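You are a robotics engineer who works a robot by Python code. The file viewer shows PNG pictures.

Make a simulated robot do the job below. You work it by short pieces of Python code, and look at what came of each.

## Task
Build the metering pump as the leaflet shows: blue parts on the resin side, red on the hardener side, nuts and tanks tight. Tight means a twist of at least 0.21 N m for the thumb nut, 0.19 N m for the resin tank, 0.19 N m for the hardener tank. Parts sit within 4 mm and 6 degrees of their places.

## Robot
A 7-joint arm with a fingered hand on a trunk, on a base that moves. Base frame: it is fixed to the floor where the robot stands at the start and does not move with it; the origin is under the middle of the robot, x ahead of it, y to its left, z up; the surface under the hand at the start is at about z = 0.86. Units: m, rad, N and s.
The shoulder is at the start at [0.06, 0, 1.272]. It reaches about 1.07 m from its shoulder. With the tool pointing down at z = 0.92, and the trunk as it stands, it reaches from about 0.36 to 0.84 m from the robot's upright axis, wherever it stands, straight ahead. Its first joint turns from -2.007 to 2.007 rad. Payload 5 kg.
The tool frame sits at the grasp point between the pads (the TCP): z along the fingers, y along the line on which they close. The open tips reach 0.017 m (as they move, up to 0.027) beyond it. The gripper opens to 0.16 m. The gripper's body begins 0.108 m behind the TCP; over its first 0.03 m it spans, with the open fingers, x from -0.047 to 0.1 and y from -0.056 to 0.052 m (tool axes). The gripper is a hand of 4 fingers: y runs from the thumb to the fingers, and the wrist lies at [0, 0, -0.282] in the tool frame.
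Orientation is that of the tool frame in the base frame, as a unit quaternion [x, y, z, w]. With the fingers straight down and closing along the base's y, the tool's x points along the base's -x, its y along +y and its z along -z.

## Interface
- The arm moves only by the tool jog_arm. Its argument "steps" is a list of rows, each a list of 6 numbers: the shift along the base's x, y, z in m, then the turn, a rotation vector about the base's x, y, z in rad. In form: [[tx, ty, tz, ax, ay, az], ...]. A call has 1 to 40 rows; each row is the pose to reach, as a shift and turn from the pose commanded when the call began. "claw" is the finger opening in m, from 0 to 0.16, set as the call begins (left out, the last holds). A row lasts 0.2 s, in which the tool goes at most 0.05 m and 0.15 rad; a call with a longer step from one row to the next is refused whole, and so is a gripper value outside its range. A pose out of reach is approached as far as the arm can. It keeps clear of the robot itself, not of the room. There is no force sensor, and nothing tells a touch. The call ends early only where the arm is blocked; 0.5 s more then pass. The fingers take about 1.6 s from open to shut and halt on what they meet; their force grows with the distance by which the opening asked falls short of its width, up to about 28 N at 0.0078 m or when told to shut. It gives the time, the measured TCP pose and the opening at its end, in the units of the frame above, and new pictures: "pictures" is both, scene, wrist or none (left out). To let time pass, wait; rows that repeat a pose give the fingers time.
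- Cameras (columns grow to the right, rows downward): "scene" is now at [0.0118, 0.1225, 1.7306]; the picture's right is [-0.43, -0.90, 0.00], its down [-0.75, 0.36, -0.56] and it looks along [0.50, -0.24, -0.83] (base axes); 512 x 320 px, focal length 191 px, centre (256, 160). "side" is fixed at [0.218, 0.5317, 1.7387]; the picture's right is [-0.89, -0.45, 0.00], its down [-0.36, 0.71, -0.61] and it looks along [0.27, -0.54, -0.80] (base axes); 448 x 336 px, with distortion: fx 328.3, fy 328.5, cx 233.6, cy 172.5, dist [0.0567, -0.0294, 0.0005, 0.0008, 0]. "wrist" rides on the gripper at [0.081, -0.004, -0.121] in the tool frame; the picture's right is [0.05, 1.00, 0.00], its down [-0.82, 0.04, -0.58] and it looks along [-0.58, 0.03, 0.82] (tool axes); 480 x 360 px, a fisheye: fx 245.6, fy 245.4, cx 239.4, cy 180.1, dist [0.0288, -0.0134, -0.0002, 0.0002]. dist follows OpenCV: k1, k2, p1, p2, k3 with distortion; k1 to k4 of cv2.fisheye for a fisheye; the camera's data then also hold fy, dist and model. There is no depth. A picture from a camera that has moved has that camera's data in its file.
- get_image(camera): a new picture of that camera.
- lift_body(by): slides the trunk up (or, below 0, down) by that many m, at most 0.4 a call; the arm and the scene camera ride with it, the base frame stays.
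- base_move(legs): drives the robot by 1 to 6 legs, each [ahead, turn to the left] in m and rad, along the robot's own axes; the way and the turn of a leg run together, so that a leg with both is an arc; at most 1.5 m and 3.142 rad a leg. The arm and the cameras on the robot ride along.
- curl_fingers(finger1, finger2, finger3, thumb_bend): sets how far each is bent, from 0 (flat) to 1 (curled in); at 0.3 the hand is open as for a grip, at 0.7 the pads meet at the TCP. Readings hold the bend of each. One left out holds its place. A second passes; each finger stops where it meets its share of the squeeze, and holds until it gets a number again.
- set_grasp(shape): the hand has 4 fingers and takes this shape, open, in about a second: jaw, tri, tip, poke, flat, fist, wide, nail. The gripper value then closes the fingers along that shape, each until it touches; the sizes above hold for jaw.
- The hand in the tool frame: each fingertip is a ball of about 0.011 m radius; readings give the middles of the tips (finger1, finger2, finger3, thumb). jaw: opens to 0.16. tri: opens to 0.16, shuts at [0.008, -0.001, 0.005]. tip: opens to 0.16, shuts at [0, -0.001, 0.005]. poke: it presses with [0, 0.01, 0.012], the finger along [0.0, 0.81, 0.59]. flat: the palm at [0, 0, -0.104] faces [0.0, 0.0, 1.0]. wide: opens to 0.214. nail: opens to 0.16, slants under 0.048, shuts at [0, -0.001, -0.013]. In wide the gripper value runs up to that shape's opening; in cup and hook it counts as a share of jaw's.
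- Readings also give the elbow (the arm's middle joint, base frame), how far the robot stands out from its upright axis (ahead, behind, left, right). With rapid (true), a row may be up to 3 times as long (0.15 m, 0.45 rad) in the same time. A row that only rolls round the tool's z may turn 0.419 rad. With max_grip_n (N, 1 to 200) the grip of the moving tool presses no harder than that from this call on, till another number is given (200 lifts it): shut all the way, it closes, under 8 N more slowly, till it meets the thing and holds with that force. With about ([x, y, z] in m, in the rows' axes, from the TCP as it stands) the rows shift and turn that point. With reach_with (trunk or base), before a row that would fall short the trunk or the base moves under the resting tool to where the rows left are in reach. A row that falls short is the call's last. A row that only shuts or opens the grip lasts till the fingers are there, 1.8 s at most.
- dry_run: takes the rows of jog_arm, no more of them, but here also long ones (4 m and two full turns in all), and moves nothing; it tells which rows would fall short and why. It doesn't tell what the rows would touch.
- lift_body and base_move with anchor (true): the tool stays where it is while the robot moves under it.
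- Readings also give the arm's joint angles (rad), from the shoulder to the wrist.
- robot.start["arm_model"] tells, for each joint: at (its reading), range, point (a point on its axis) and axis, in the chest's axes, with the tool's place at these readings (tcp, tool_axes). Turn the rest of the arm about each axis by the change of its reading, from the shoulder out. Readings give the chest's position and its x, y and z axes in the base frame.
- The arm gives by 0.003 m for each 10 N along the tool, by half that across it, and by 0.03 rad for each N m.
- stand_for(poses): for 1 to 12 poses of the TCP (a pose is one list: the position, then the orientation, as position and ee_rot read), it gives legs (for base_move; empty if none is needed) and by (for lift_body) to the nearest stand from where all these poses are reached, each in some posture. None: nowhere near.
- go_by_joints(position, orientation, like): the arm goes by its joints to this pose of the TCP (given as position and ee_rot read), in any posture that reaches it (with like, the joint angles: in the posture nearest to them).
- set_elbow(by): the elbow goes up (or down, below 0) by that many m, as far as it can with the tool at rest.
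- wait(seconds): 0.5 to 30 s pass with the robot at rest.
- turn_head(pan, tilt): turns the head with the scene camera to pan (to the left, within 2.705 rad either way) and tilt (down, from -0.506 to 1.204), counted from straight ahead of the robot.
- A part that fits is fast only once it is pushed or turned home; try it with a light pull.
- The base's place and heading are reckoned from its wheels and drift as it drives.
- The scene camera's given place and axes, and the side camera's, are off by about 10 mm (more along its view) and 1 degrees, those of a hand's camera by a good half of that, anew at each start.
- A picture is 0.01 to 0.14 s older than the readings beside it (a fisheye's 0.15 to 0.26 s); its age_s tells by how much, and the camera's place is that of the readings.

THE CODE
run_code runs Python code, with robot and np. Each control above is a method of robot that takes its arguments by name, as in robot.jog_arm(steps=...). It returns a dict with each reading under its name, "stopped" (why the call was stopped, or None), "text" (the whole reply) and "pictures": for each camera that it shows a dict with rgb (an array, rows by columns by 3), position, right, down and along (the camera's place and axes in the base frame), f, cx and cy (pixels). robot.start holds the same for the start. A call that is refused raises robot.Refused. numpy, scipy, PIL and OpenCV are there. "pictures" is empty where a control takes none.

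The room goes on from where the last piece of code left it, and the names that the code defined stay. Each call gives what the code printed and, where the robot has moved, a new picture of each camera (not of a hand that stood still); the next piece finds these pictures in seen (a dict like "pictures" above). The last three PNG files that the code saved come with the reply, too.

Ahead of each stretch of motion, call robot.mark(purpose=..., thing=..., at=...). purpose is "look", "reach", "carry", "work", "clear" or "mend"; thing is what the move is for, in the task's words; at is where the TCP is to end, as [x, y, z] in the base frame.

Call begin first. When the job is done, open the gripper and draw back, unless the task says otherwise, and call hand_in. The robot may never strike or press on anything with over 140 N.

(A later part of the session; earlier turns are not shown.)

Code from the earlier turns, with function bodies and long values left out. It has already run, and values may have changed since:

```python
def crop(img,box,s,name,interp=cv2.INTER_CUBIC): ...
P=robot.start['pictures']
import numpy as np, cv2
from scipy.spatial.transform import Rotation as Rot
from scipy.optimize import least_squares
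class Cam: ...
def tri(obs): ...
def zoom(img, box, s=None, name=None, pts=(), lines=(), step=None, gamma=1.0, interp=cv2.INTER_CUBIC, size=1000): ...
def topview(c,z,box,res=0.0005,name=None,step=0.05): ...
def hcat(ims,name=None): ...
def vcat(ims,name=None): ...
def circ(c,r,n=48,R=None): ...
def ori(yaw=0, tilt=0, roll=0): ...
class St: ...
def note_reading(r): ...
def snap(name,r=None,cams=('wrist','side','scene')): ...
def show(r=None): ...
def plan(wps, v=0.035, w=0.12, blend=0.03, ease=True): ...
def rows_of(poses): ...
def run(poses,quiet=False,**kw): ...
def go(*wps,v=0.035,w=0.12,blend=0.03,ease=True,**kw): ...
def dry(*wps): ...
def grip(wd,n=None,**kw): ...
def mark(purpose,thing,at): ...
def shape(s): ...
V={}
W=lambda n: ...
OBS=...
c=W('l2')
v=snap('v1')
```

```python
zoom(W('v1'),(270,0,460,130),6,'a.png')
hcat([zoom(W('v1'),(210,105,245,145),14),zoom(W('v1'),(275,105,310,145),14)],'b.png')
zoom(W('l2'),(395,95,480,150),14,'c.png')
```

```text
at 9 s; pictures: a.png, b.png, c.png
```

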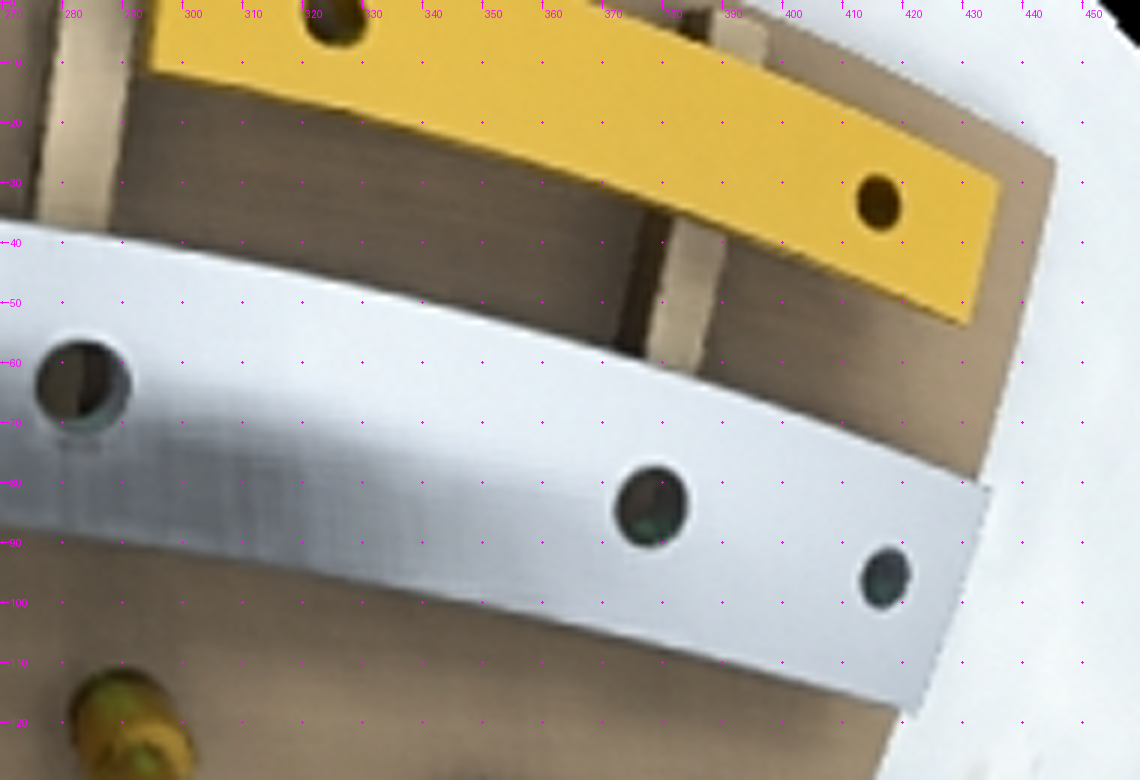

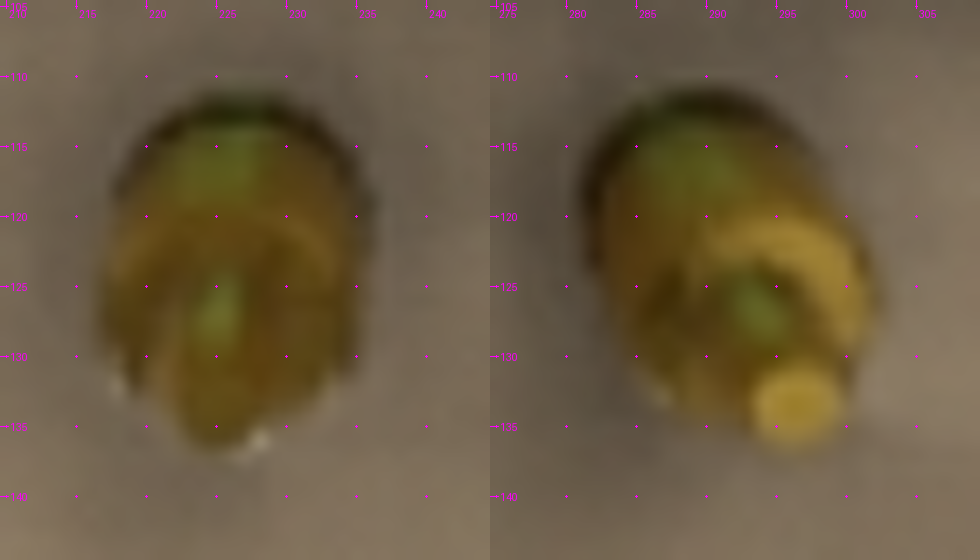

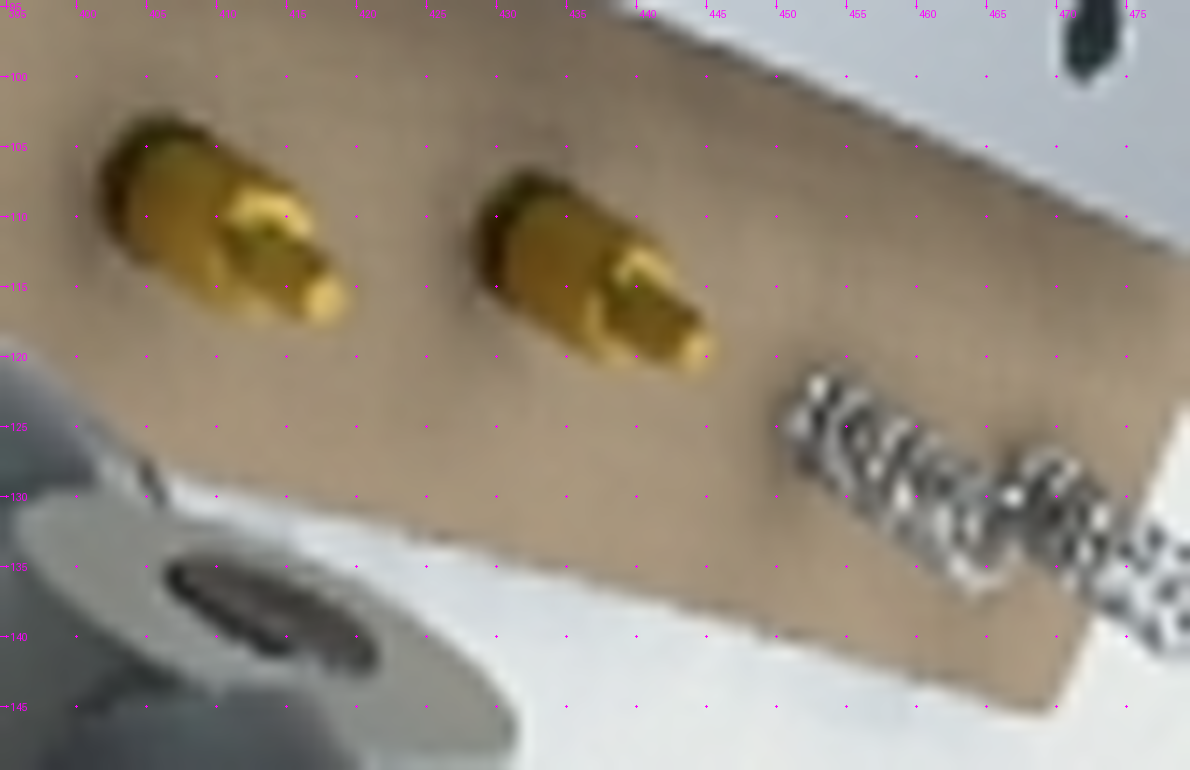

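```python
OBS['v1']=dict(hB=(21.9,123.9),pB=(42.7,199.2),cFB=(55.3,46.4),kB=(185.2,146.0),kB2=(398.5,168.3),kF2=(445.6,26.1),b1=(222.8,56.9),b2=(283.3,64.1),b3=(378.1,84.0),b4=(417.0,95.9),y2=(416.0,33.3),y1=(325.6,1.0),
   vt1=(225.2,133.4),vt2=(296.4,133.3),bc1=(202.2,30.6),bc2=(199.6,80.0),bc3=(434.6,81.0),bc4=(422.0,119.0),st1=(362.7,152.7),st2=(404.8,159.0))
OBS['l2'].update(vt1=(417.7,116.0),vt2=(444.3,119.3),kB2=(469.7,145.6),bc1=(415.3,56.3),bc2=(408.2,83.6),st1=(463.8,133.3))
del OBS['v1']['y1']
PLANES={'base':['hR','hB','cFR','cFB','cBR','cBB'],'card':['kF','kB','kB2','kF2'],'bridge':['b1','b2','b3','b4','bc1','bc2','bc3','bc4'],'yoke':['y1','y2'],'port':['pR','pB'],'nip':['nR','nB'],'stud':['sR','sB'],'vt':['vt1','vt2'],'st':['st1','st2']}
TOOLOBS={}   # view -> list of (point in tool frame, uv)
def viewcam(n,he,e):
    c=W(n).moved(he); p=V[n]['p']; Re=Rot.from_rotvec(e[3:]).as_matrix()
    return Cam(c.p,p+e[:3]+Re@(c.pos-p),Re@c.R)
def ba(verbose=True,sp=0.0007,sr=0.002,so=0.35):
    global HE,PT,VE
    views=list(OBS); names=sorted({k for n in views for k in OBS[n]})
    inpl={k for L in PLANES.values() for k in L}
    names=[k for k in names if sum(k in OBS[n] for n in views)>1 or k in inpl]
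    X0=[]
    for k in names:
        o=[(W(n),OBS[n][k]) for n in views if k in OBS[n]]
        X0.append(PT[k] if k in PT else tri(o)[0] if len(o)>1 else o[0][0].atz(o[0][1],0.89))
    nv=len(views); idx={k:i for i,k in enumerate(names)}
    base={n:W(n) for n in views}
    def res(x):
        he=x[:6]; E=x[6:6+6*nv].reshape(-1,6); X=x[6+6*nv:].reshape(-1,3)
        r=[he[:3]/0.004,he[3:]/0.008,(E[:,:3]/sp).ravel(),(E[:,3:]/sr).ravel()]
        for i,n in enumerate(views):
            c=viewcam(n,he,E[i]); ks=[k for k in OBS[n] if k in idx]
            if ks: r.append(((c.proj(X[[idx[k] for k in ks]])-np.array([OBS[n][k] for k in ks]))/so).ravel())
        for L in PLANES.values():
            z=np.array([X[idx[k],2] for k in L if k in idx]); 
            if len(z): r.append((z-z.mean())/0.0001)
        for pt,uv in TOOLOBS.values():
            r.append((TC.moved(he).proj(pt)-np.array(uv)).ravel()/1.0)
        return np.concatenate(r)
    x0=np.concatenate([HE,np.concatenate([VE.get(n,np.zeros(6)) for n in views]),np.ravel(X0)])
    s=least_squares(res,x0,x_scale=0.001,loss='soft_l1',f_scale=2.5); x=s.x
    HE=x[:6]; VE={n:x[6+6*i:12+6*i] for i,n in enumerate(views)}; PT={k:x[6+6*nv:].reshape(-1,3)[i] for i,k in enumerate(names)}
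    cov=np.linalg.inv(s.jac.T@s.jac); sd=np.sqrt(np.diag(cov))
    print('HE',HE*1000,'sd',sd[:6]*1000)
    if verbose:
        for n in views:
            c=viewcam(n,HE,VE[n]); print(n,np.round(VE[n]*1000,1),{k:np.round(c.proj(PT[k])-OBS[n][k],1).tolist() for k in OBS[n] if k in PT and np.abs(c.proj(PT[k])-OBS[n][k]).max()>0.5})
        for i,k in enumerate(names): print(k,PT[k],np.round(sd[6+6*nv+3*i:9+6*nv+3*i]*1000,1))
HE=np.zeros(6); PT={}; VE={}
# nominal wrist camera in the tool frame
pp=np.mean([V[n]['R'].inv().apply(W(n).pos-V[n]['p']) for n in V],0); RR=Rot.from_matrix([V[n]['R'].inv().as_matrix()@W(n).R for n in V]).mean().as_matrix()
TC=Cam(P['wrist'],pp,RR); print(pp,RR.T)
ba()
def WC(n): return viewcam(n,HE,VE.get(n,np.zeros(6)))
def ball(c,X,r):
    d=np.asarray(X)-c.pos; L=np.linalg.norm(d); d/=L; a=np.cross(d,[0,0.3,1]); a/=np.linalg.norm(a); b=np.cross(d,a)
    return c.proj(circ(np.asarray(X)-d*r*r/L,r*np.sqrt(1-r*r/L/L),R=np.stack([a,b,d],1)))
tc=TC.moved(HE)
zoom(W('v1'),(130,130,330,230),6,'a.png',lines=[ball(tc,t,0.011) for t in V['v1']['r']['fingertips']]+[(ball(TC,t,0.011),(255,0,0)) for t in V['v1']['r']['fingertips']])
hcat([zoom(W('l2'),(60,130,140,210),7,lines=[ball(tc,t,0.011) for t in V['l2']['r']['fingertips']]),zoom(W('l2'),(340,110,420,230),7,lines=[ball(tc,t,0.011) for t in V['l2']['r']['fingertips']])],'b.png')
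```

```text
[ 0.0821 -0.0032 -0.1211] [[ 0.0508  0.9987  0.0001]
 [-0.8148  0.0415 -0.5783]
 [-0.5776  0.0293  0.8158]]
HE [ 0.091  -0.1554 -0.0871  1.5062 -7.262  10.6966] sd [4.0001 4.0001 3.9996 3.2204 2.0553 2.2912]
l2 [ 0.6  0.1 -1.2 -1.3 -0.4 -1.2] {'kB': [-0.0, 0.8]}
l1 [-0.1 -0.2  0.9  2.4  0.4 -0.4] {}
start [ 0.1  0.1 -0.  -0.   0.  -0.3] {}
v1 [-0.5  0.1  0.2 -1.   0.   1.2] {}
b1 [0.5259 0.2212 0.8898] [4.1 4.1 4.1]
b2 [0.5291 0.2671 0.8898] [4.1 4.1 4.1]
b3 [0.5342 0.3515 0.8898] [4.1 4.2 4.1]
b4 [0.5372 0.3977 0.8898] [4.1 4.3 4.1]
bc1 [0.5055 0.2055 0.8898] [4.1 4.1 4.1]
bc2 [0.5445 0.2033 0.8898] [4.1 4.1 4.1]
bc3 [0.5185 0.4152 0.8898] [4.2 4.3 4.1]
bc4 [0.5586 0.413  0.8898] [4.2 4.3 4.1]
cBB [0.6959 0.0718 0.904 ] [4.2 4.1 4.1]
cBR [ 0.6823 -0.1369  0.904 ] [4.2 4.1 4.1]
cFB [0.5025 0.0845 0.904 ] [4.1 4.1 4.1]
cFR [ 0.4896 -0.125   0.904 ] [4.2 4.1 4.1]
hB [0.5681 0.0173 0.904 ] [4.1 4.1 4.1]
hR [ 0.5629 -0.0666  0.904 ] [4.1 4.1 4.1]
kB [0.6131 0.1837 0.8702] [4.1 4.1 4.2]
kB2 [0.6282 0.4232 0.8702] [4.2 4.3 4.2]
kF [0.4444 0.1946 0.8702] [4.2 4.2 4.2]
kF2 [0.4592 0.4338 0.8702] [4.2 4.4 4.2]
nB [0.5153 0.0208 0.9173] [4.1 4.1 4.1]
nR [ 0.5101 -0.0632  0.9173] [4.1 4.1 4.1]
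pB [0.6581 0.0122 0.9129] [4.1 4.1 4.1]
pR [ 0.6531 -0.0723  0.9129] [4.1 4.1 4.1]
sB [0.5717 0.0636 1.0042] [4.1 4.1 4.1]
sR [ 0.5605 -0.1126  1.0042] [4.1 4.1 4.1]
st1 [0.5966 0.348  0.9001] [4.2 4.3 4.4]
st2 [0.5994 0.3996 0.9001] [4.2 4.5 4.4]
vt1 [0.5838 0.2246 0.9044] [4.1 4.1 4.2]
vt2 [0.5807 0.2811 0.9044] [4.1 4.1 4.2]
y1 [0.4747 0.3168 0.871 ] [ 750844.3 7861508.2 7112496.9]
y2 [0.4792 0.3952 0.871 ] [ 814973.3 5477889.7 7112496.9]
at 9 s; pictures: a.png, b.png
```

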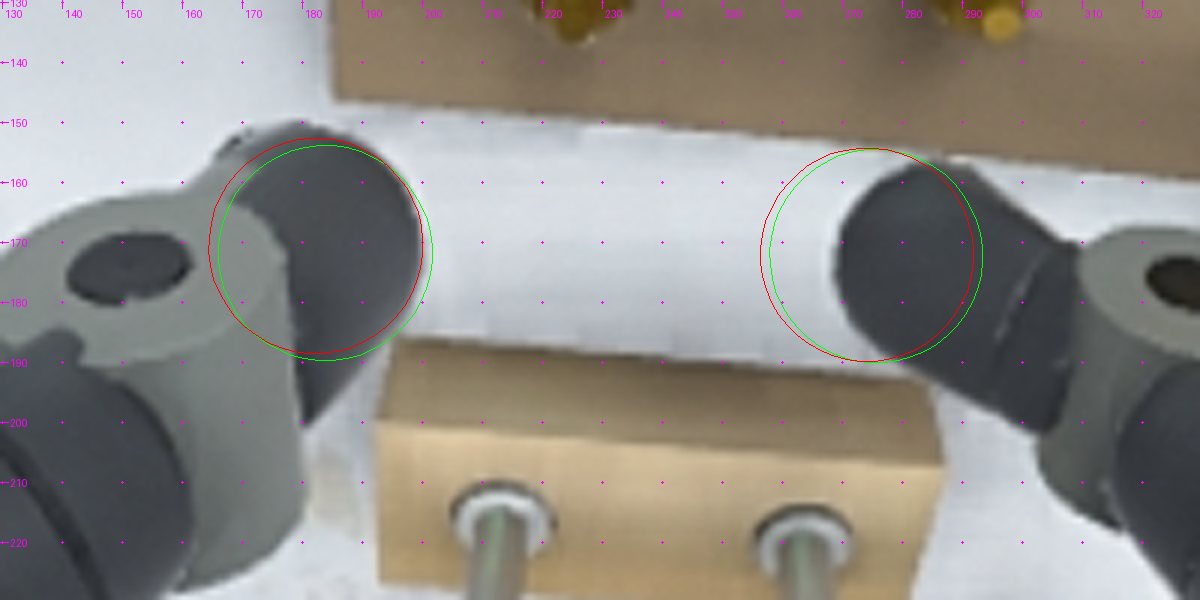

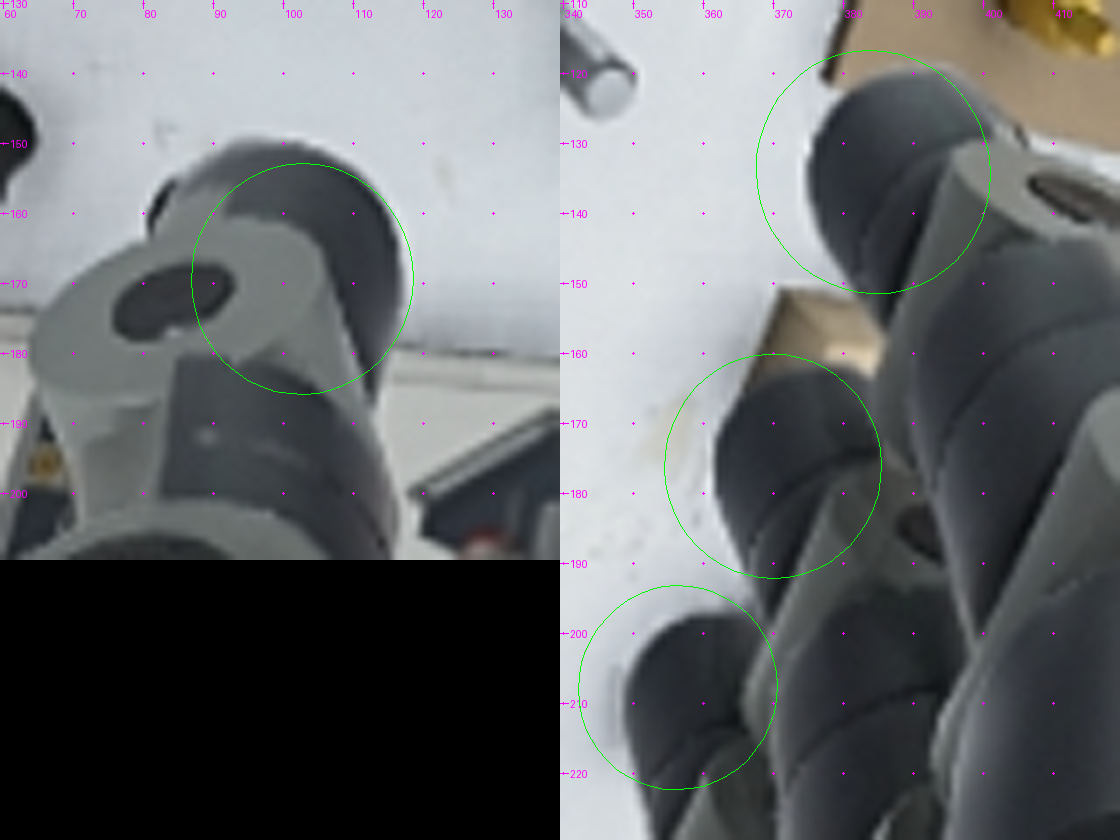

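```python
from scipy.ndimage import map_coordinates
def edge(img,p,n,k=3.0,sign=0):
    # strongest colour edge along normal n through p, sub-pixel
    t=np.arange(-k-1,k+1.01,0.25); tg=np.array([-n[1],n[0]])
    prof=np.mean([[map_coordinates(img[...,ch].astype(float),[p[1]+t*n[1]+o*tg[1],p[0]+t*n[0]+o*tg[0]],order=1,mode='nearest') for ch in range(3)] for o in(-.7,0,.7)],0)
    g=prof[:,4:]-prof[:,:-4]; tt=t[2:-2]
    m=np.linalg.norm(g,axis=0) if sign==0 else np.maximum(sign*g.mean(0),0)
    i=int(np.argmax(m[2:-2]))+2; a,b=max(i-4,0),min(i+5,len(m)); w=np.maximum(m[a:b]-0.5*m[i],0)
    return np.array(p)+np.array(n)*(np.sum(w*tt[a:b])/(w.sum()+1e-9)), m[i]
def arc_edges(img,c,r,a0,a1,n=12,k=3,sign=0):
    out=[]
    for a in np.radians(np.linspace(a0,a1,n)):
        nn=np.array([np.cos(a),np.sin(a)]); out.append(edge(img,np.array(c)+r*nn,nn,k,sign)[0])
    return np.array(out)
E=[]
for n in('l2','l1','start'):
    img=W(n).rgb
    E+=[(n,3,arc_edges(img,(98.5,168),18.5,-80,10)),(n,0,arc_edges(img,(390,134.5),15.3,170,270))]
    if n!='l1': E+=[(n,1,arc_edges(img,(376,177),14.5,170,230 )),(n,2,arc_edges(img,(362.5,210.5),13.5,170,260))]
TIPS=np.array([[0.0303,0.0902,0.0065],[-0.0003,0.0902,0.0065],[-0.0302,0.0902,0.0065],[-0.0005,-0.0913,0.0039]])
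def f(x):
    c=TC.moved(np.concatenate([x[:3],HE[3:]])); r=[]
    for n,i,e in E:
        d=c.ray(e); v=TIPS[i]-c.pos; r.append((np.linalg.norm(np.cross(d,v),axis=1)-(x[4] if i==3 else x[3]))*1000)
    return np.concatenate(r)
s=least_squares(f,[0,0,0,0.0105,0.0125],loss='soft_l1',f_scale=0.3,x_scale=0.001); print(s.x*1000,np.std(s.fun))
print('cam in tool',TC.moved(np.concatenate([s.x[:3],HE[3:]])).pos)
tc=TC.moved(np.concatenate([s.x[:3],HE[3:]])); rr=[s.x[3]]*3+[s.x[4]]
zoom(W('v1'),(130,130,330,230),6,'a.png',lines=[ball(tc,t,r) for t,r in zip(V['v1']['r']['fingertips'],rr)])
hcat([zoom(W('l2'),(60,130,140,210),7,lines=[ball(tc,t,r) for t,r in zip(TIPS,rr)],pts=E[0][2]),zoom(W('l2'),(340,110,420,230),7,lines=[ball(tc,t,r) for t,r in zip(TIPS,rr)],pts=np.concatenate([e[2] for e in E[1:4]]))],'b.png')
xs=s.x.copy()
```

```text
[ 0.2163 -1.2376  6.9545  9.5462 13.6122] 0.28433575841198605
cam in tool [ 0.0791 -0.0029 -0.1147]
at 9 s; pictures: a.png, b.png
```

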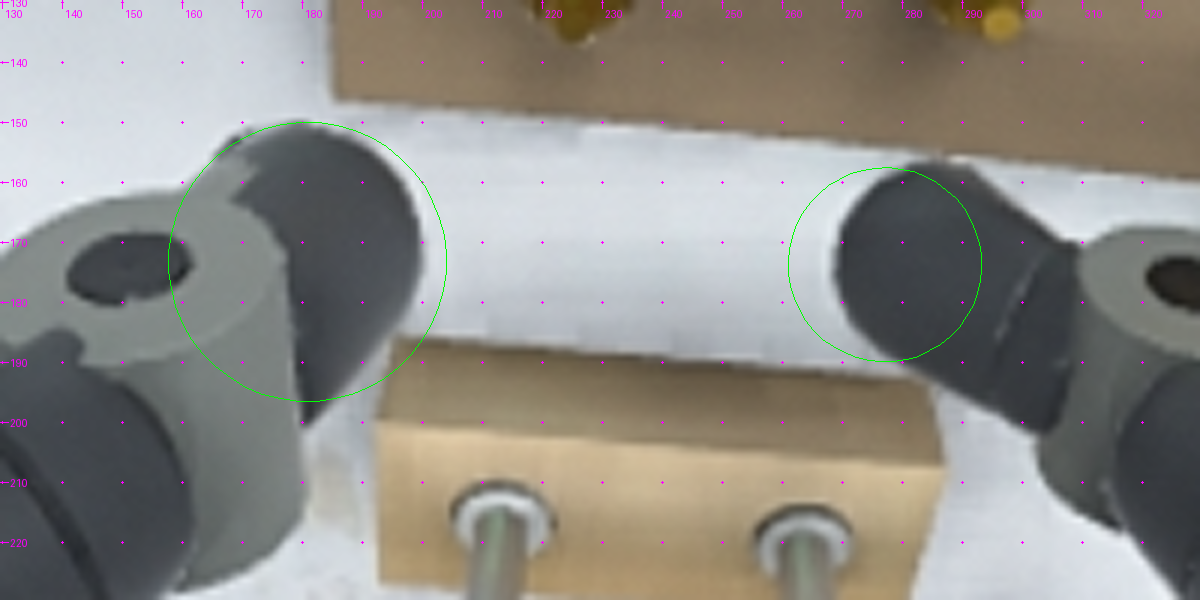

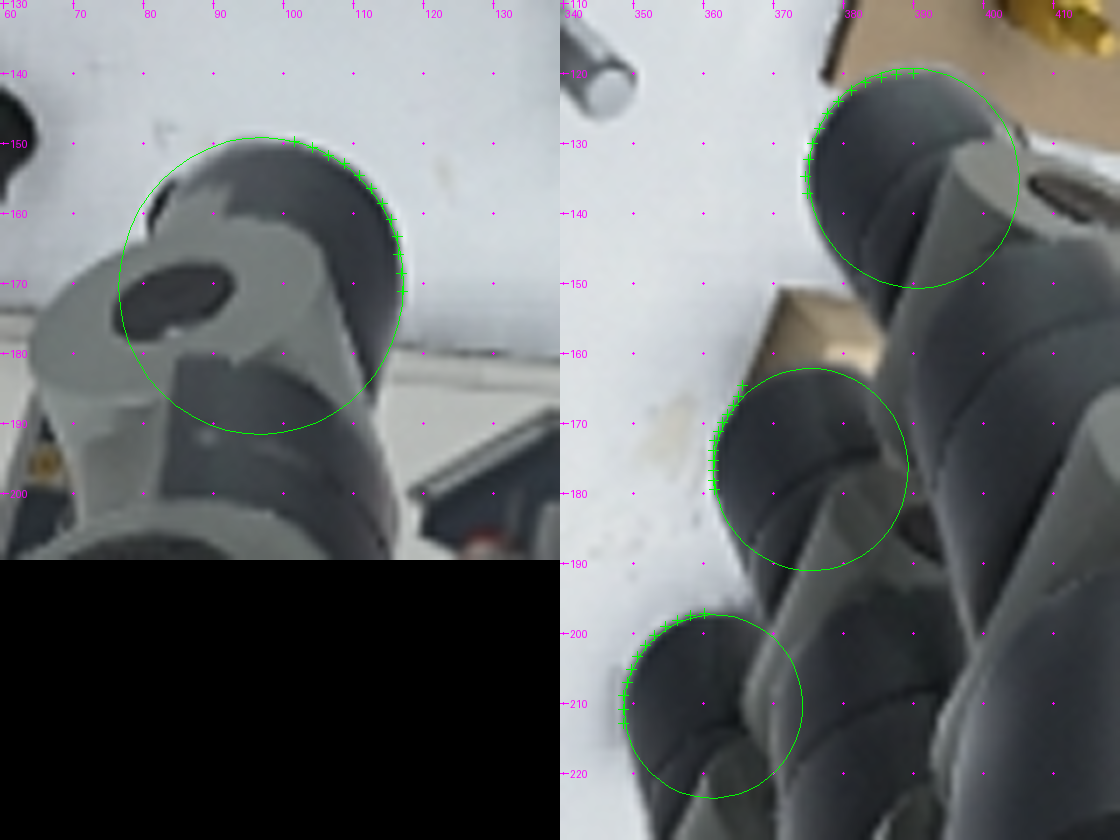

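```python
r=robot.get_image(camera='wrist'); print(r['text']); print(r.keys())
HE0=np.array([0.0002,-0.0012,0.0065]); HES=0.0012
def ba(verbose=True,sp=0.0007,sr=0.002,so=0.35):
    global HE,PT,VE,tc
    views=list(OBS); names=sorted({k for n in views for k in OBS[n]})
    inpl={k for L in PLANES.values() for k in L if any(sum(q in OBS[n] for n in views)>1 for q in L)}
    names=[k for k in names if sum(k in OBS[n] for n in views)>1 or k in inpl]
    X0=[]
    for k in names:
        o=[(W(n),OBS[n][k]) for n in views if k in OBS[n]]
        X0.append(PT[k] if k in PT else tri(o)[0] if len(o)>1 else o[0][0].atz(o[0][1],0.89))
    nv=len(views); idx={k:i for i,k in enumerate(names)}
    base={n:W(n) for n in views}
    def vc(n,he,e):
        b=base[n]; pos=b.pos+b.R@he[:3]; R=b.R@Rot.from_rotvec(he[3:]).as_matrix(); p=V[n]['p']; Re=Rot.from_rotvec(e[3:]).as_matrix()
        return Cam(b.p,p+e[:3]+Re@(pos-p),Re@R)
    def res(x):
        he=x[:6]; E=x[6:6+6*nv].reshape(-1,6); X=x[6+6*nv:].reshape(-1,3)
        r=[(he[:3]-HE0)/HES,he[3:]/0.008,(E[:,:3]/sp).ravel(),(E[:,3:]/sr).ravel()]
        for i,n in enumerate(views):
            c=vc(n,he,E[i]); ks=[k for k in OBS[n] if k in idx]
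            if ks: r.append(((c.proj(X[[idx[k] for k in ks]])-np.array([OBS[n][k] for k in ks]))/so).ravel())
        for L in PLANES.values():
            z=np.array([X[idx[k],2] for k in L if k in idx]); 
            if len(z): r.append((z-z.mean())/0.0001)
        return np.concatenate(r)
    x0=np.concatenate([HE,np.concatenate([VE.get(n,np.zeros(6)) for n in views]),np.ravel(X0)])
    s=least_squares(res,x0,x_scale=0.001,loss='soft_l1',f_scale=2.5); x=s.x
    HE=x[:6]; VE={n:x[6+6*i:12+6*i] for i,n in enumerate(views)}; PT={k:x[6+6*nv:].reshape(-1,3)[i] for i,k in enumerate(names)}
    cov=np.linalg.pinv(s.jac.T@s.jac); sd=np.sqrt(np.diag(cov)); tc=TC.moved(HE)
    print('HE',HE*1000,'sd',sd[:6]*1000)
    for n in views:
        c=viewcam(n,HE,VE[n]); print(n,np.round(VE[n]*1000,1),{k:np.round(c.proj(PT[k])-OBS[n][k],1).tolist() for k in OBS[n] if k in PT and np.abs(c.proj(PT[k])-OBS[n][k]).max()>0.6})
    if verbose:
        for i,k in enumerate(names): print(k,PT[k],np.round(sd[6+6*nv+3*i:9+6*nv+3*i]*1000,1))
ba()
print(tc.proj([[0,0,0.005],[0,0,0]]))
def cyl(c,foot,prof,R=None):
    # prof: list of (height, radius)
    ax=np.array([0,0,1.]) if R is None else R[:,2]
    return [c.proj(circ(np.asarray(foot)+ax*h,r,R=R)) for h,r in prof]
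zc=PT['kB'][2]
def foot(k): return np.array([PT[k][0],PT[k][1],zc])
VP=[(0,.0072),(0.002,.008),(0.021,.008),(0.021,.003),(0.0342,.0028)]
SPR=[(0,.007),(0.030,.007)]
hcat([zoom(WC('v1'),(210,105,310,145),12,lines=cyl(WC('v1'),foot('vt1'),VP)+cyl(WC('v1'),foot('vt2'),VP))],'a.png')
zoom(WC('l2'),(395,95,480,150),14,'b.png',lines=cyl(WC('l2'),foot('vt1'),VP)+cyl(WC('l2'),foot('vt2'),VP)+cyl(WC('l2'),foot('st1'),SPR)+cyl(WC('l2'),foot('st2'),SPR))
zoom(WC('v1'),(335,120,420,175),14,'c.png',lines=cyl(WC('v1'),foot('st1'),SPR)+cyl(WC('v1'),foot('st2'),SPR))
```

```text
taken
dict_keys(['stopped', 'text', 'taken', 'pictures'])
HE [ 0.2082 -1.2138  6.492   1.5215 -7.2702 10.7336] sd [1.2    1.2    1.2    3.2268 2.0576 2.2964]
l2 [ 0.5  0.1 -1.3 -1.3 -0.3 -1.2] {'kB': [-0.0, 0.8]}
l1 [-0.1 -0.2  0.9  2.4  0.4 -0.4] {}
start [ 0.1  0.1 -0.   0.   0.  -0.3] {}
v1 [-0.5  0.1  0.2 -1.   0.   1.2] {}
b1 [0.5288 0.2214 0.8838] [1.5 1.5 1.6]
b2 [0.532  0.2674 0.8838] [1.5 1.5 1.6]
b3 [0.5372 0.3517 0.8838] [1.6 1.7 1.6]
b4 [0.5401 0.398  0.8838] [1.6 1.9 1.6]
bc1 [0.5085 0.2058 0.8838] [1.5 1.4 1.6]
bc2 [0.5474 0.2036 0.8838] [1.5 1.4 1.6]
bc3 [0.5214 0.4154 0.8838] [1.6 2.  1.6]
bc4 [0.5616 0.4132 0.8838] [1.7 2.  1.6]
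cBB [0.6988 0.0721 0.898 ] [1.7 1.6 1.4]
cBR [ 0.6852 -0.1366  0.898 ] [1.8 1.5 1.4]
cFB [0.5054 0.0848 0.898 ] [1.5 1.4 1.4]
cFR [ 0.4925 -0.1247  0.898 ] [1.7 1.5 1.4]
hB [0.5711 0.0175 0.898 ] [1.6 1.4 1.4]
hR [ 0.5658 -0.0664  0.898 ] [1.6 1.4 1.4]
kB [0.616  0.184  0.8642] [1.6 1.5 1.7]
kB2 [0.6311 0.4234 0.8642] [1.8 2.1 1.7]
kF [0.4474 0.1948 0.8642] [1.7 1.7 1.7]
kF2 [0.4622 0.434  0.8642] [1.7 2.2 1.7]
nB [0.5182 0.0211 0.9114] [1.5 1.4 1.6]
nR [ 0.513  -0.063   0.9114] [1.6 1.4 1.6]
pB [0.661  0.0125 0.9069] [1.6 1.5 1.5]
pR [ 0.656  -0.0721  0.907 ] [1.6 1.5 1.5]
sB [0.5746 0.0639 0.9983] [1.4 1.5 1.4]
sR [ 0.5634 -0.1123  0.9983] [1.5 1.4 1.4]
st1 [0.5995 0.3483 0.8941] [1.8 2.  2.3]
st2 [0.6023 0.3999 0.8941] [1.9 2.3 2.3]
vt1 [0.5867 0.2248 0.8984] [1.5 1.5 1.7]
vt2 [0.5836 0.2814 0.8984] [1.6 1.5 1.7]
[[239.1545 172.5082]
 [239.1486 177.3477]]
at 9 s; pictures: a.png, b.png, c.png
```

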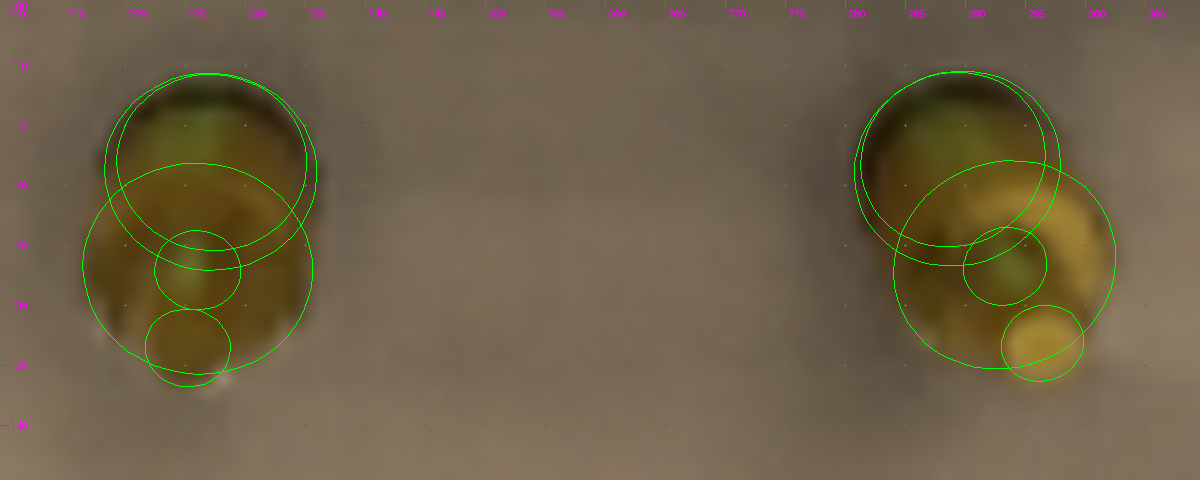

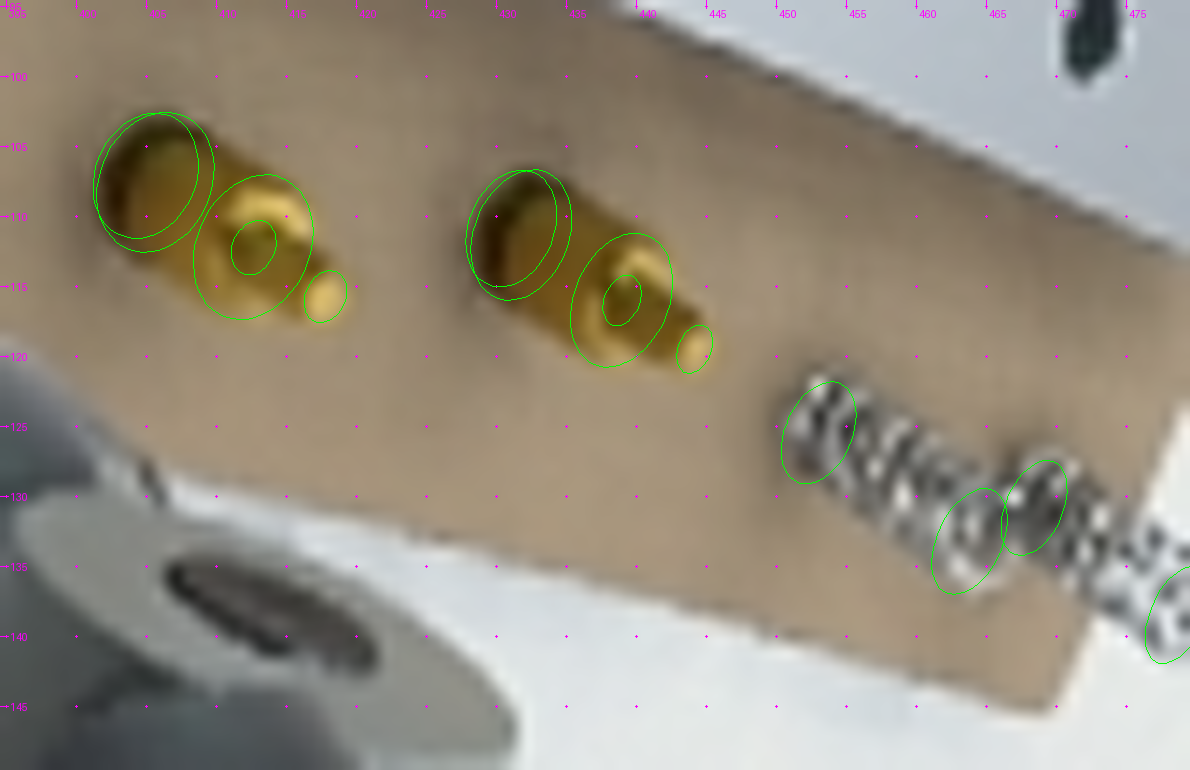

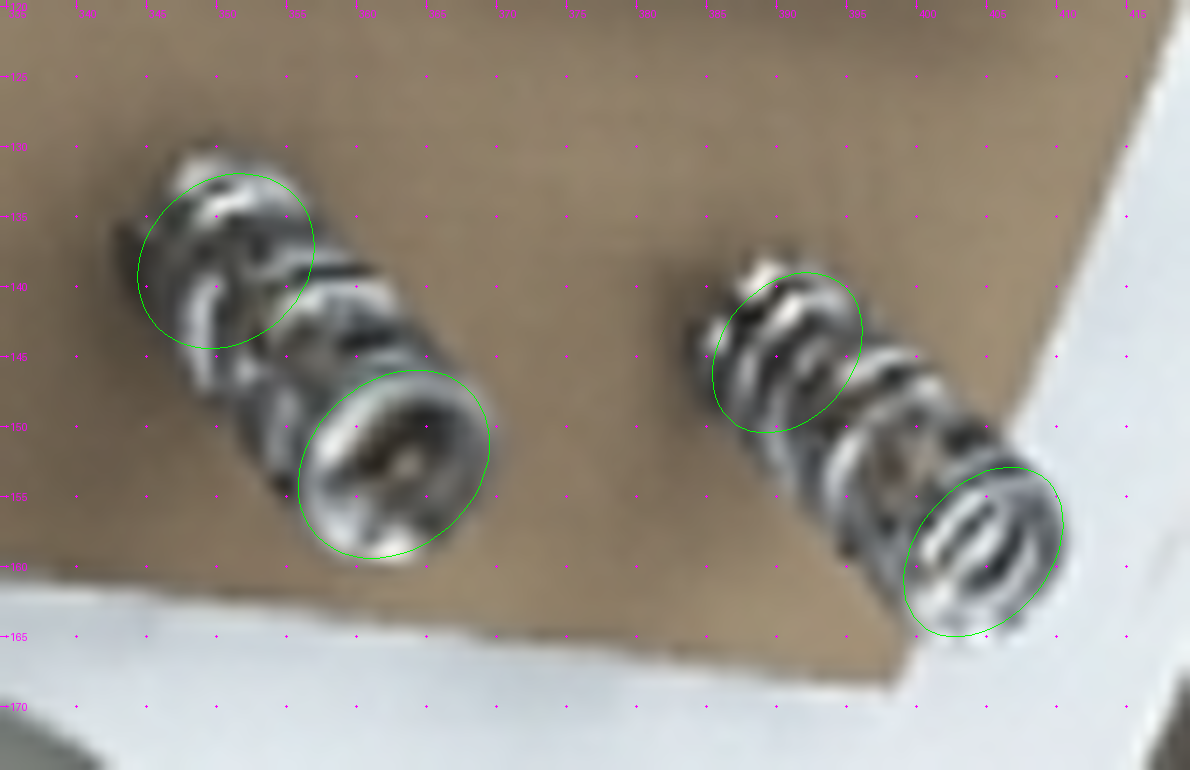

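```python
def atx(uv,x,c=None):
    c=c or tc; d=c.ray(uv); return c.pos+d*((x-c.pos[0])/d[0])
print('v1 f2 DIP',atx((328.3,177.0),0.011),'PIP',atx((380.5,228.5),0.012),'tip',atx((285.3,173.8),0))
print('v1 th DIP',atx((151,174.2),0.0135),'PIP',atx((82,217),0.0145),'tip',atx((179.5,171),0))
print('v1 f1 DIP',atx((446,149),0.041),'PIP',atx((453,185),0.042))
print('l2 th DIP',atx((84.5,172.8),0.0135),'PIP',atx((75.5,222),0.0145))
print('l2 f1 DIP',atx((414,138),0.041),'PIP',atx((441,181),0.042))
zoom(W('v1'),(260,120,480,360),5,'a.png')
zoom(W('v1'),(30,140,220,360),5,'b.png')
c=WC('v1')
zb=0.884
print('block',c.atz([(192.3,199.6),(287,207.4),(192.8,226.8),(279.5,233)],zb),c.atz([(195.6,185.8),(284,193)],0.861))
print('plunger feet',c.atz([(213.3,216.5),(263.6,220.5)],zb+0.004))
```

```text
v1 f2 DIP [ 0.011   0.0465 -0.013 ] PIP [ 0.012   0.0594 -0.052 ] tip [0.     0.0275 0.0053]
v1 th DIP [ 0.0135 -0.0437 -0.0191] PIP [ 0.0145 -0.065  -0.0529] tip [ 0.     -0.0354  0.0048]
v1 f1 DIP [ 0.041   0.1044 -0.0275] PIP [ 0.042   0.0765 -0.0611]
l2 th DIP [ 0.0135 -0.0829 -0.0195] PIP [ 0.0145 -0.0666 -0.0561]
l2 f1 DIP [ 0.041   0.0864 -0.0194] PIP [ 0.042   0.0712 -0.0589]
block [[0.6676 0.1906 0.884 ]
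 [0.6745 0.2894 0.884 ]
 [0.708  0.1877 0.884 ]
 [0.7143 0.2871 0.884 ]] [[0.667  0.1908 0.861 ]
 [0.6733 0.2892 0.861 ]]
plunger feet [[0.6866 0.2121 0.888 ]
 [0.6904 0.2658 0.888 ]]
at 9 s; pictures: a.png, b.png
```

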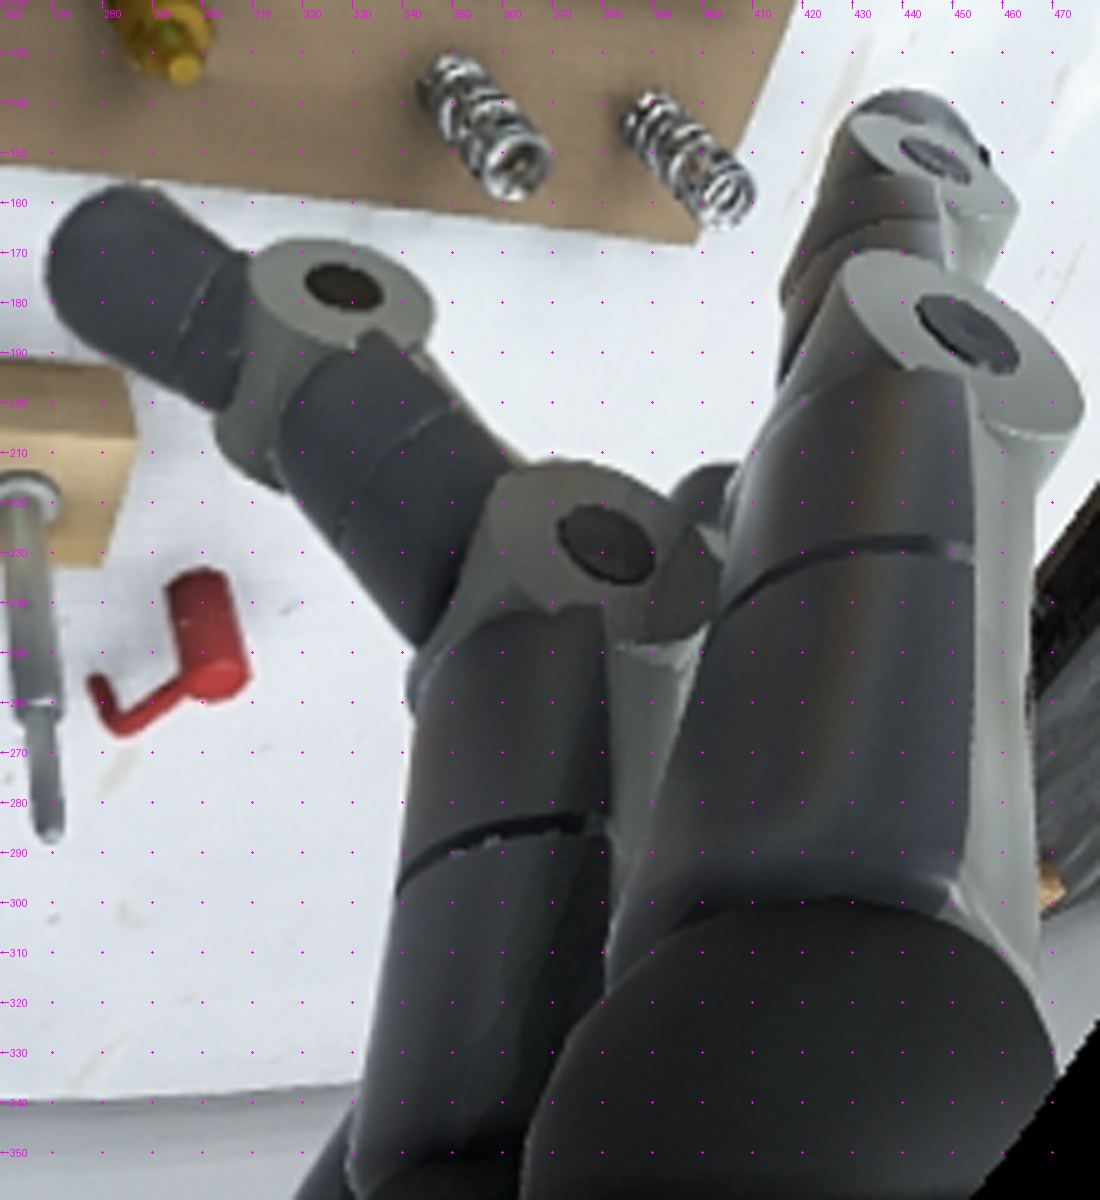

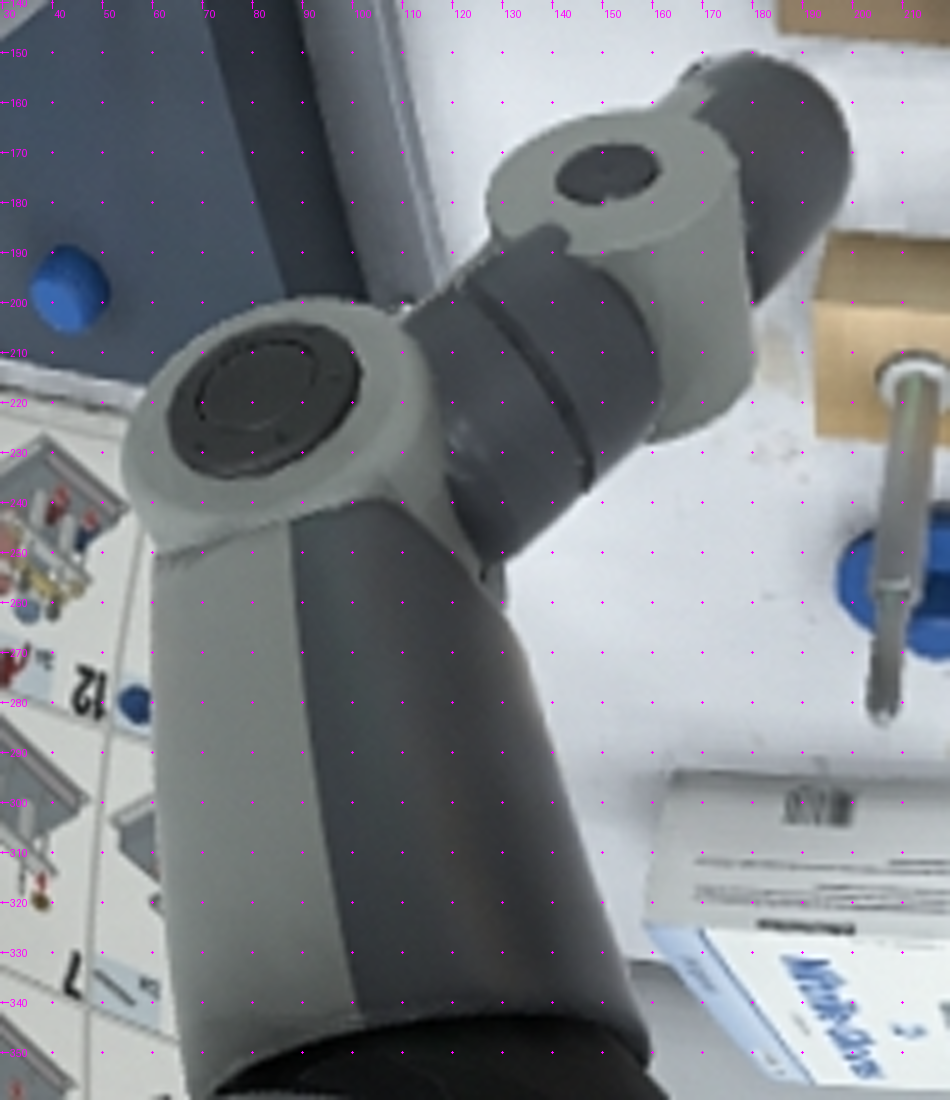

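```python
lib3=r'''
FW=np.array([0,0.04,0.16])
FJ=np.array([[[0.053,-0.047],[0.033,-0.009],[0.011,0.006]],[[0.0594,-0.052],[0.0465,-0.013],[0.0275,0.0053]],[[0.0712,-0.0589],[0.0864,-0.0194],[0.090,0.0065]]])
TJ=np.array([[[-0.052,-0.048],[-0.024,-0.019],[-0.013,0.004]],[[-0.065,-0.053],[-0.0437,-0.019],[-0.0354,0.0048]],[[-0.0666,-0.056],[-0.083,-0.0195],[-0.0913,0.004]]])
FLAT=np.array([[0.0765,-0.061],[0.1044,-0.0275],[0.1203,-0.010]])
CURL=np.array([[0.03,-0.045],[-0.005,-0.035],[-0.02,-0.055]])
def interpJ(J,w): return np.array([[np.interp(w,FW,J[:,i,k]) for k in range(2)] for i in range(3)])
def hand(w,shape='tip'):
    out=[]
    def chain(name,x,J,m,rad):
        pts=[np.array(m)]+list(J)
        for i in range(3):
            for f in np.linspace(0,1,7):
                p=pts[i]*(1-f)+pts[i+1]*f; out.append((name+('_tip' if i==2 else ''),x,p[0],p[1],rad[i]*(1-f)+rad[i+1]*f))
    fj=interpJ(FJ,w)
    rf=[0.014,0.013,0.0115,0.0105]
    chain('f2',0,fj,[0.04,-0.11],rf); chain('th',0,interpJ(TJ,w),[-0.04,-0.11],[0.017,0.016,0.0135,0.0125])
    chain('f1',0.03,fj if shape in('jaw','tri') else CURL if shape=='curl' else FLAT,[0.04,-0.11],rf); chain('f3',-0.03,fj if shape=='jaw' else CURL if shape=='curl' else FLAT,[0.04,-0.11],rf)
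    for x in np.linspace(-0.035,0.035,5):
        for y in np.linspace(-0.042,0.042,5): out.append(('palm',x,y,-0.119,0.015)); out.append(('palm',x,y,-0.15,0.015))
    for x in(0.06,0.085): out.append(('cam',x,-0.003,-0.128,0.021))
    return [o[0] for o in out],np.array([o[1:] for o in out])
def odist(o,X):
    if o[0]=='c':
        _,x,y,r,z0,z1=o; dr=np.hypot(X[:,0]-x,X[:,1]-y)-r; dz=np.maximum(X[:,2]-z1,z0-X[:,2]); q=np.stack([dr,dz],1)
    elif o[0]=='b':
        _,x,y,hx,hy,yaw,z0,z1=o; c,s=np.cos(np.radians(yaw)),np.sin(np.radians(yaw)); u=(X[:,0]-x)*c+(X[:,1]-y)*s; v=-(X[:,0]-x)*s+(X[:,1]-y)*c
        q=np.stack([abs(u)-hx,abs(v)-hy,np.maximum(X[:,2]-z1,z0-X[:,2])],1)
    else:
        _,c,R,h=o; q=abs((X-c)@R)-h
    return np.linalg.norm(np.maximum(q,0),axis=1)+np.minimum(q.max(1),0)
def clear(p,R,w,shape='tip',skip=(),n=4,up=0,raw=False):
    names,H=hand(w,shape); res={}
    for dz in (np.linspace(0,up,6) if up else [0]):
        X=R.apply(H[:,:3])+np.asarray(p)+[0,0,dz]
        for k,o in OB.items():
            if any(k.startswith(s) for s in skip): continue
            d=odist(o,X)-H[:,3]; i=int(np.argmin(d))
            if k not in res or d[i]<res[k][0]: res[k]=(d[i],names[i])
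    L=sorted(res.items(),key=lambda t:t[1][0])
    if raw: return L[0][1][0]
    return ' '.join('%s/%s %.0f'%(k,v[1],v[0]*1000) for k,v in L[:n])
def pathclear(poses,w,shape='tip',skip=(),held=None):
    names,H=hand(w,shape); res={}
    if held is not None: names=names+['held']*len(held); H=np.vstack([H,held])
    for j,(p,R) in enumerate(poses):
        X=R.apply(H[:,:3])+p
        for k,o in OB.items():
            if any(k.startswith(s) for s in skip): continue
            d=odist(o,X)-H[:,3]; i=int(np.argmin(d))
            if k not in res or d[i]<res[k][0]: res[k]=(d[i],names[i],j)
    L=sorted(res.items(),key=lambda t:t[1][0])
    return ' '.join('%s/%s@%d %.0f'%(k,v[1],v[2],v[0]*1000) for k,v in L[:5])+' of %d rows'%len(poses)
'''
open('lib3.py','w').write(lib3); exec(lib3)
BY=-3.6
OB={'table':('b',0.75,0,0.4,0.8,-3.6,0.8,0.861),'card':('b',0.539,0.309,0.085,0.12,-3.6,0.8,0.8642),
'bridge':('b',0.5346,0.3095,0.02,0.105,-3.6,0.86,0.884),'yoke':('b',0.484,0.35,0.014,0.066,-3.6,0.86,0.886),
'v1':('c',0.5867,0.2248,0.0075,0.86,0.886),'v1s':('c',0.5867,0.2248,0.0032,0.86,0.8985),'v2':('c',0.5836,0.2814,0.0075,0.86,0.886),'v2s':('c',0.5836,0.2814,0.0032,0.86,0.8985),
's1':('c',0.5985,0.347,0.0075,0.86,0.897),'s2':('c',0.6013,0.3985,0.0075,0.86,0.897),
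'block':('b',0.691,0.2387,0.02,0.05,-3.6,0.86,0.884),'pl1':('c',0.6866,0.2121,0.005,0.86,0.985),'pl2':('c',0.6904,0.2658,0.005,0.86,0.985),
'base':('b',0.5955,-0.026,0.097,0.105,-3.6,0.86,0.898),'studB':('c',0.5746,0.0639,0.004,0.86,0.9983),'studR':('c',0.5634,-0.1123,0.004,0.86,0.9983),
'nipB':('c',0.5182,0.0211,0.004,0.86,0.912),'nipR':('c',0.513,-0.063,0.004,0.86,0.912),'portB':('c',0.661,0.0125,0.01,0.86,0.907),'portR':('c',0.656,-0.0721,0.01,0.86,0.907),
'lidB':('c',0.785,0.215,0.029,0.86,0.885),'spoutR':('c',0.755,0.32,0.02,0.86,0.90)}
# leaflet corners from two views
print(tri([(WC('l1'),(147.2,118.4)),(WC('start'),(222.8,203.8))]),tri([(WC('l2'),(285.8,194.6)),(Cam(V['start']['pics']['side']),(150.7,172.3))]))
print(tri([(WC('start'),(213.6,326.0)),(Cam(V['start']['pics']['side']),(178,27.3))]))
for yaw in(0,-4,-8,-12,-16): print(yaw,clear([0.5867,0.2268,0.886],ori(yaw),0.026,skip=('v1',),up=0.06,n=6))
for yaw in(-30,-45,-60,-75,-90,-110,-130): print('hB',yaw,clear([0.5711,0.0175,0.917],ori(yaw),0.026,up=0.1),'| hR',clear([0.5658,-0.0664,0.917],ori(yaw),0.026,up=0.1))
```

```text
(array([ 0.7267, -0.3573,  0.8672]), [[0.2, -0.2], [-0.3, 0.3]]) (array([0.7621, 0.0616, 0.8585]), [[-0.2, 1.0], [1.3, 1.6]])
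(array([ 0.8921, -0.3691,  1.1201]), [[-0.3, 0.6], [0.1, 0.8]])
0 v2s/f2 -2 s1/f3_tip 0 v2/f2_tip 1 bridge/f1_tip 2 card/th_tip 5 table/th_tip 8
-4 v2s/f2 -1 v2/f2_tip 2 bridge/f1_tip 4 card/th_tip 5 table/th_tip 8 s1/f3_tip 9
-8 v2s/f2 1 v2/f2_tip 3 card/th_tip 5 s1/f1_tip 7 table/th_tip 8 bridge/f1_tip 10
-12 s1/f1_tip -1 v2s/f2 3 v2/f2_tip 4 card/th_tip 5 table/th_tip 8 bridge/f1_tip 17
-16 s1/f1_tip -10 card/th_tip 5 v2s/f2 5 v2/f2_tip 6 table/th_tip 8 bridge/th_tip 18
hB -30 base/th_tip 2 studB/f1 2 nipB/th_tip 31 table/th_tip 39 | hR base/th_tip 2 studR/th 2 portB/f3_tip 10 studB/f1_tip 13
hB -45 base/th_tip 2 studB/f1 4 nipB/th_tip 24 table/th_tip 39 | hR base/th_tip 2 portB/f3_tip 11 studR/th 13 nipR/th_tip 24
hB -60 base/th_tip 2 studB/f1 13 nipB/th_tip 17 portB/f3_tip 32 | hR base/th_tip 2 portB/f1_tip 10 nipR/th_tip 17 studR/th_tip 22
hB -75 base/th_tip 2 nipB/th_tip 11 portB/f3_tip 21 studB/f1 22 | hR base/th_tip 2 nipR/th_tip 11 portB/f1_tip 13 portR/f3_tip 21
hB -90 base/th_tip 2 nipB/th_tip 7 studB/palm 24 portB/f3_tip 25 | hR base/th_tip 2 nipR/th_tip 7 studR/palm 23 portR/f3_tip 24
hB -110 base/th_tip 2 nipB/th_tip 10 portR/f3_tip 16 portB/f1_tip 21 | hR base/th_tip 2 nipR/th_tip 10 portR/f1_tip 21 studR/palm 23
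hB -130 base/th_tip 2 portR/f3_tip 10 nipB/th_tip 18 studB/th_tip 21 | hR base/th_tip 2 studR/f3 11 nipR/th_tip 18 portR/f1_tip 35
at 9 s; pictures: none, as the robot has not moved
```

```python
OB['leaflet']=('o',np.array([0.824,-0.153,0.99]),(Rot.from_euler('z',-3.6,degrees=True)*Rot.from_euler('y',33,degrees=True)).as_matrix(),np.array([0.004,0.215,0.155]))
def tcp_for(X,R,off): return np.asarray(X,float)-R.apply(off)
R=ori(-9); p=tcp_for([0.5867,0.2248,0.881],R,[0,-0.002,0.005]); print(p)
mark('reach','valve',p)
go((p+[0,0,0.035],R),(p,R),v=0.015,blend=0.012,claw=0.024)
v=snap('v1g')
c=WC('v1g')
zoom(c,(180,120,310,230),9,'a.png',lines=cyl(c,foot('vt1'),VP)+[ball(tc,t,r) for t,r in zip(v['r']['fingertips'],[.0095]*3+[.012])])
```

```text
[0.587  0.2268 0.886 ]
t=10.5 stop None p [0.5862 0.2272 0.8842] err mm [-0.8  0.4 -1.8] rot err mrad [-1.8  2.2  4.9] w 0.025 bend [0.03, 0.64, 0.03, 0.64]
   tips [[0.0304, 0.1214, -0.0114], [0.0001, 0.0224, 0.006], [-0.0304, 0.1218, -0.0123], [0.0001, -0.0242, 0.0045]] J [-0.093, 0.967, 0.421, 1.662, -0.787, 0.754, -0.78] chest [-0.0005, 0.0007, 1.2714]
at 10 s; pictures: scene, wrist, side, a.png
```

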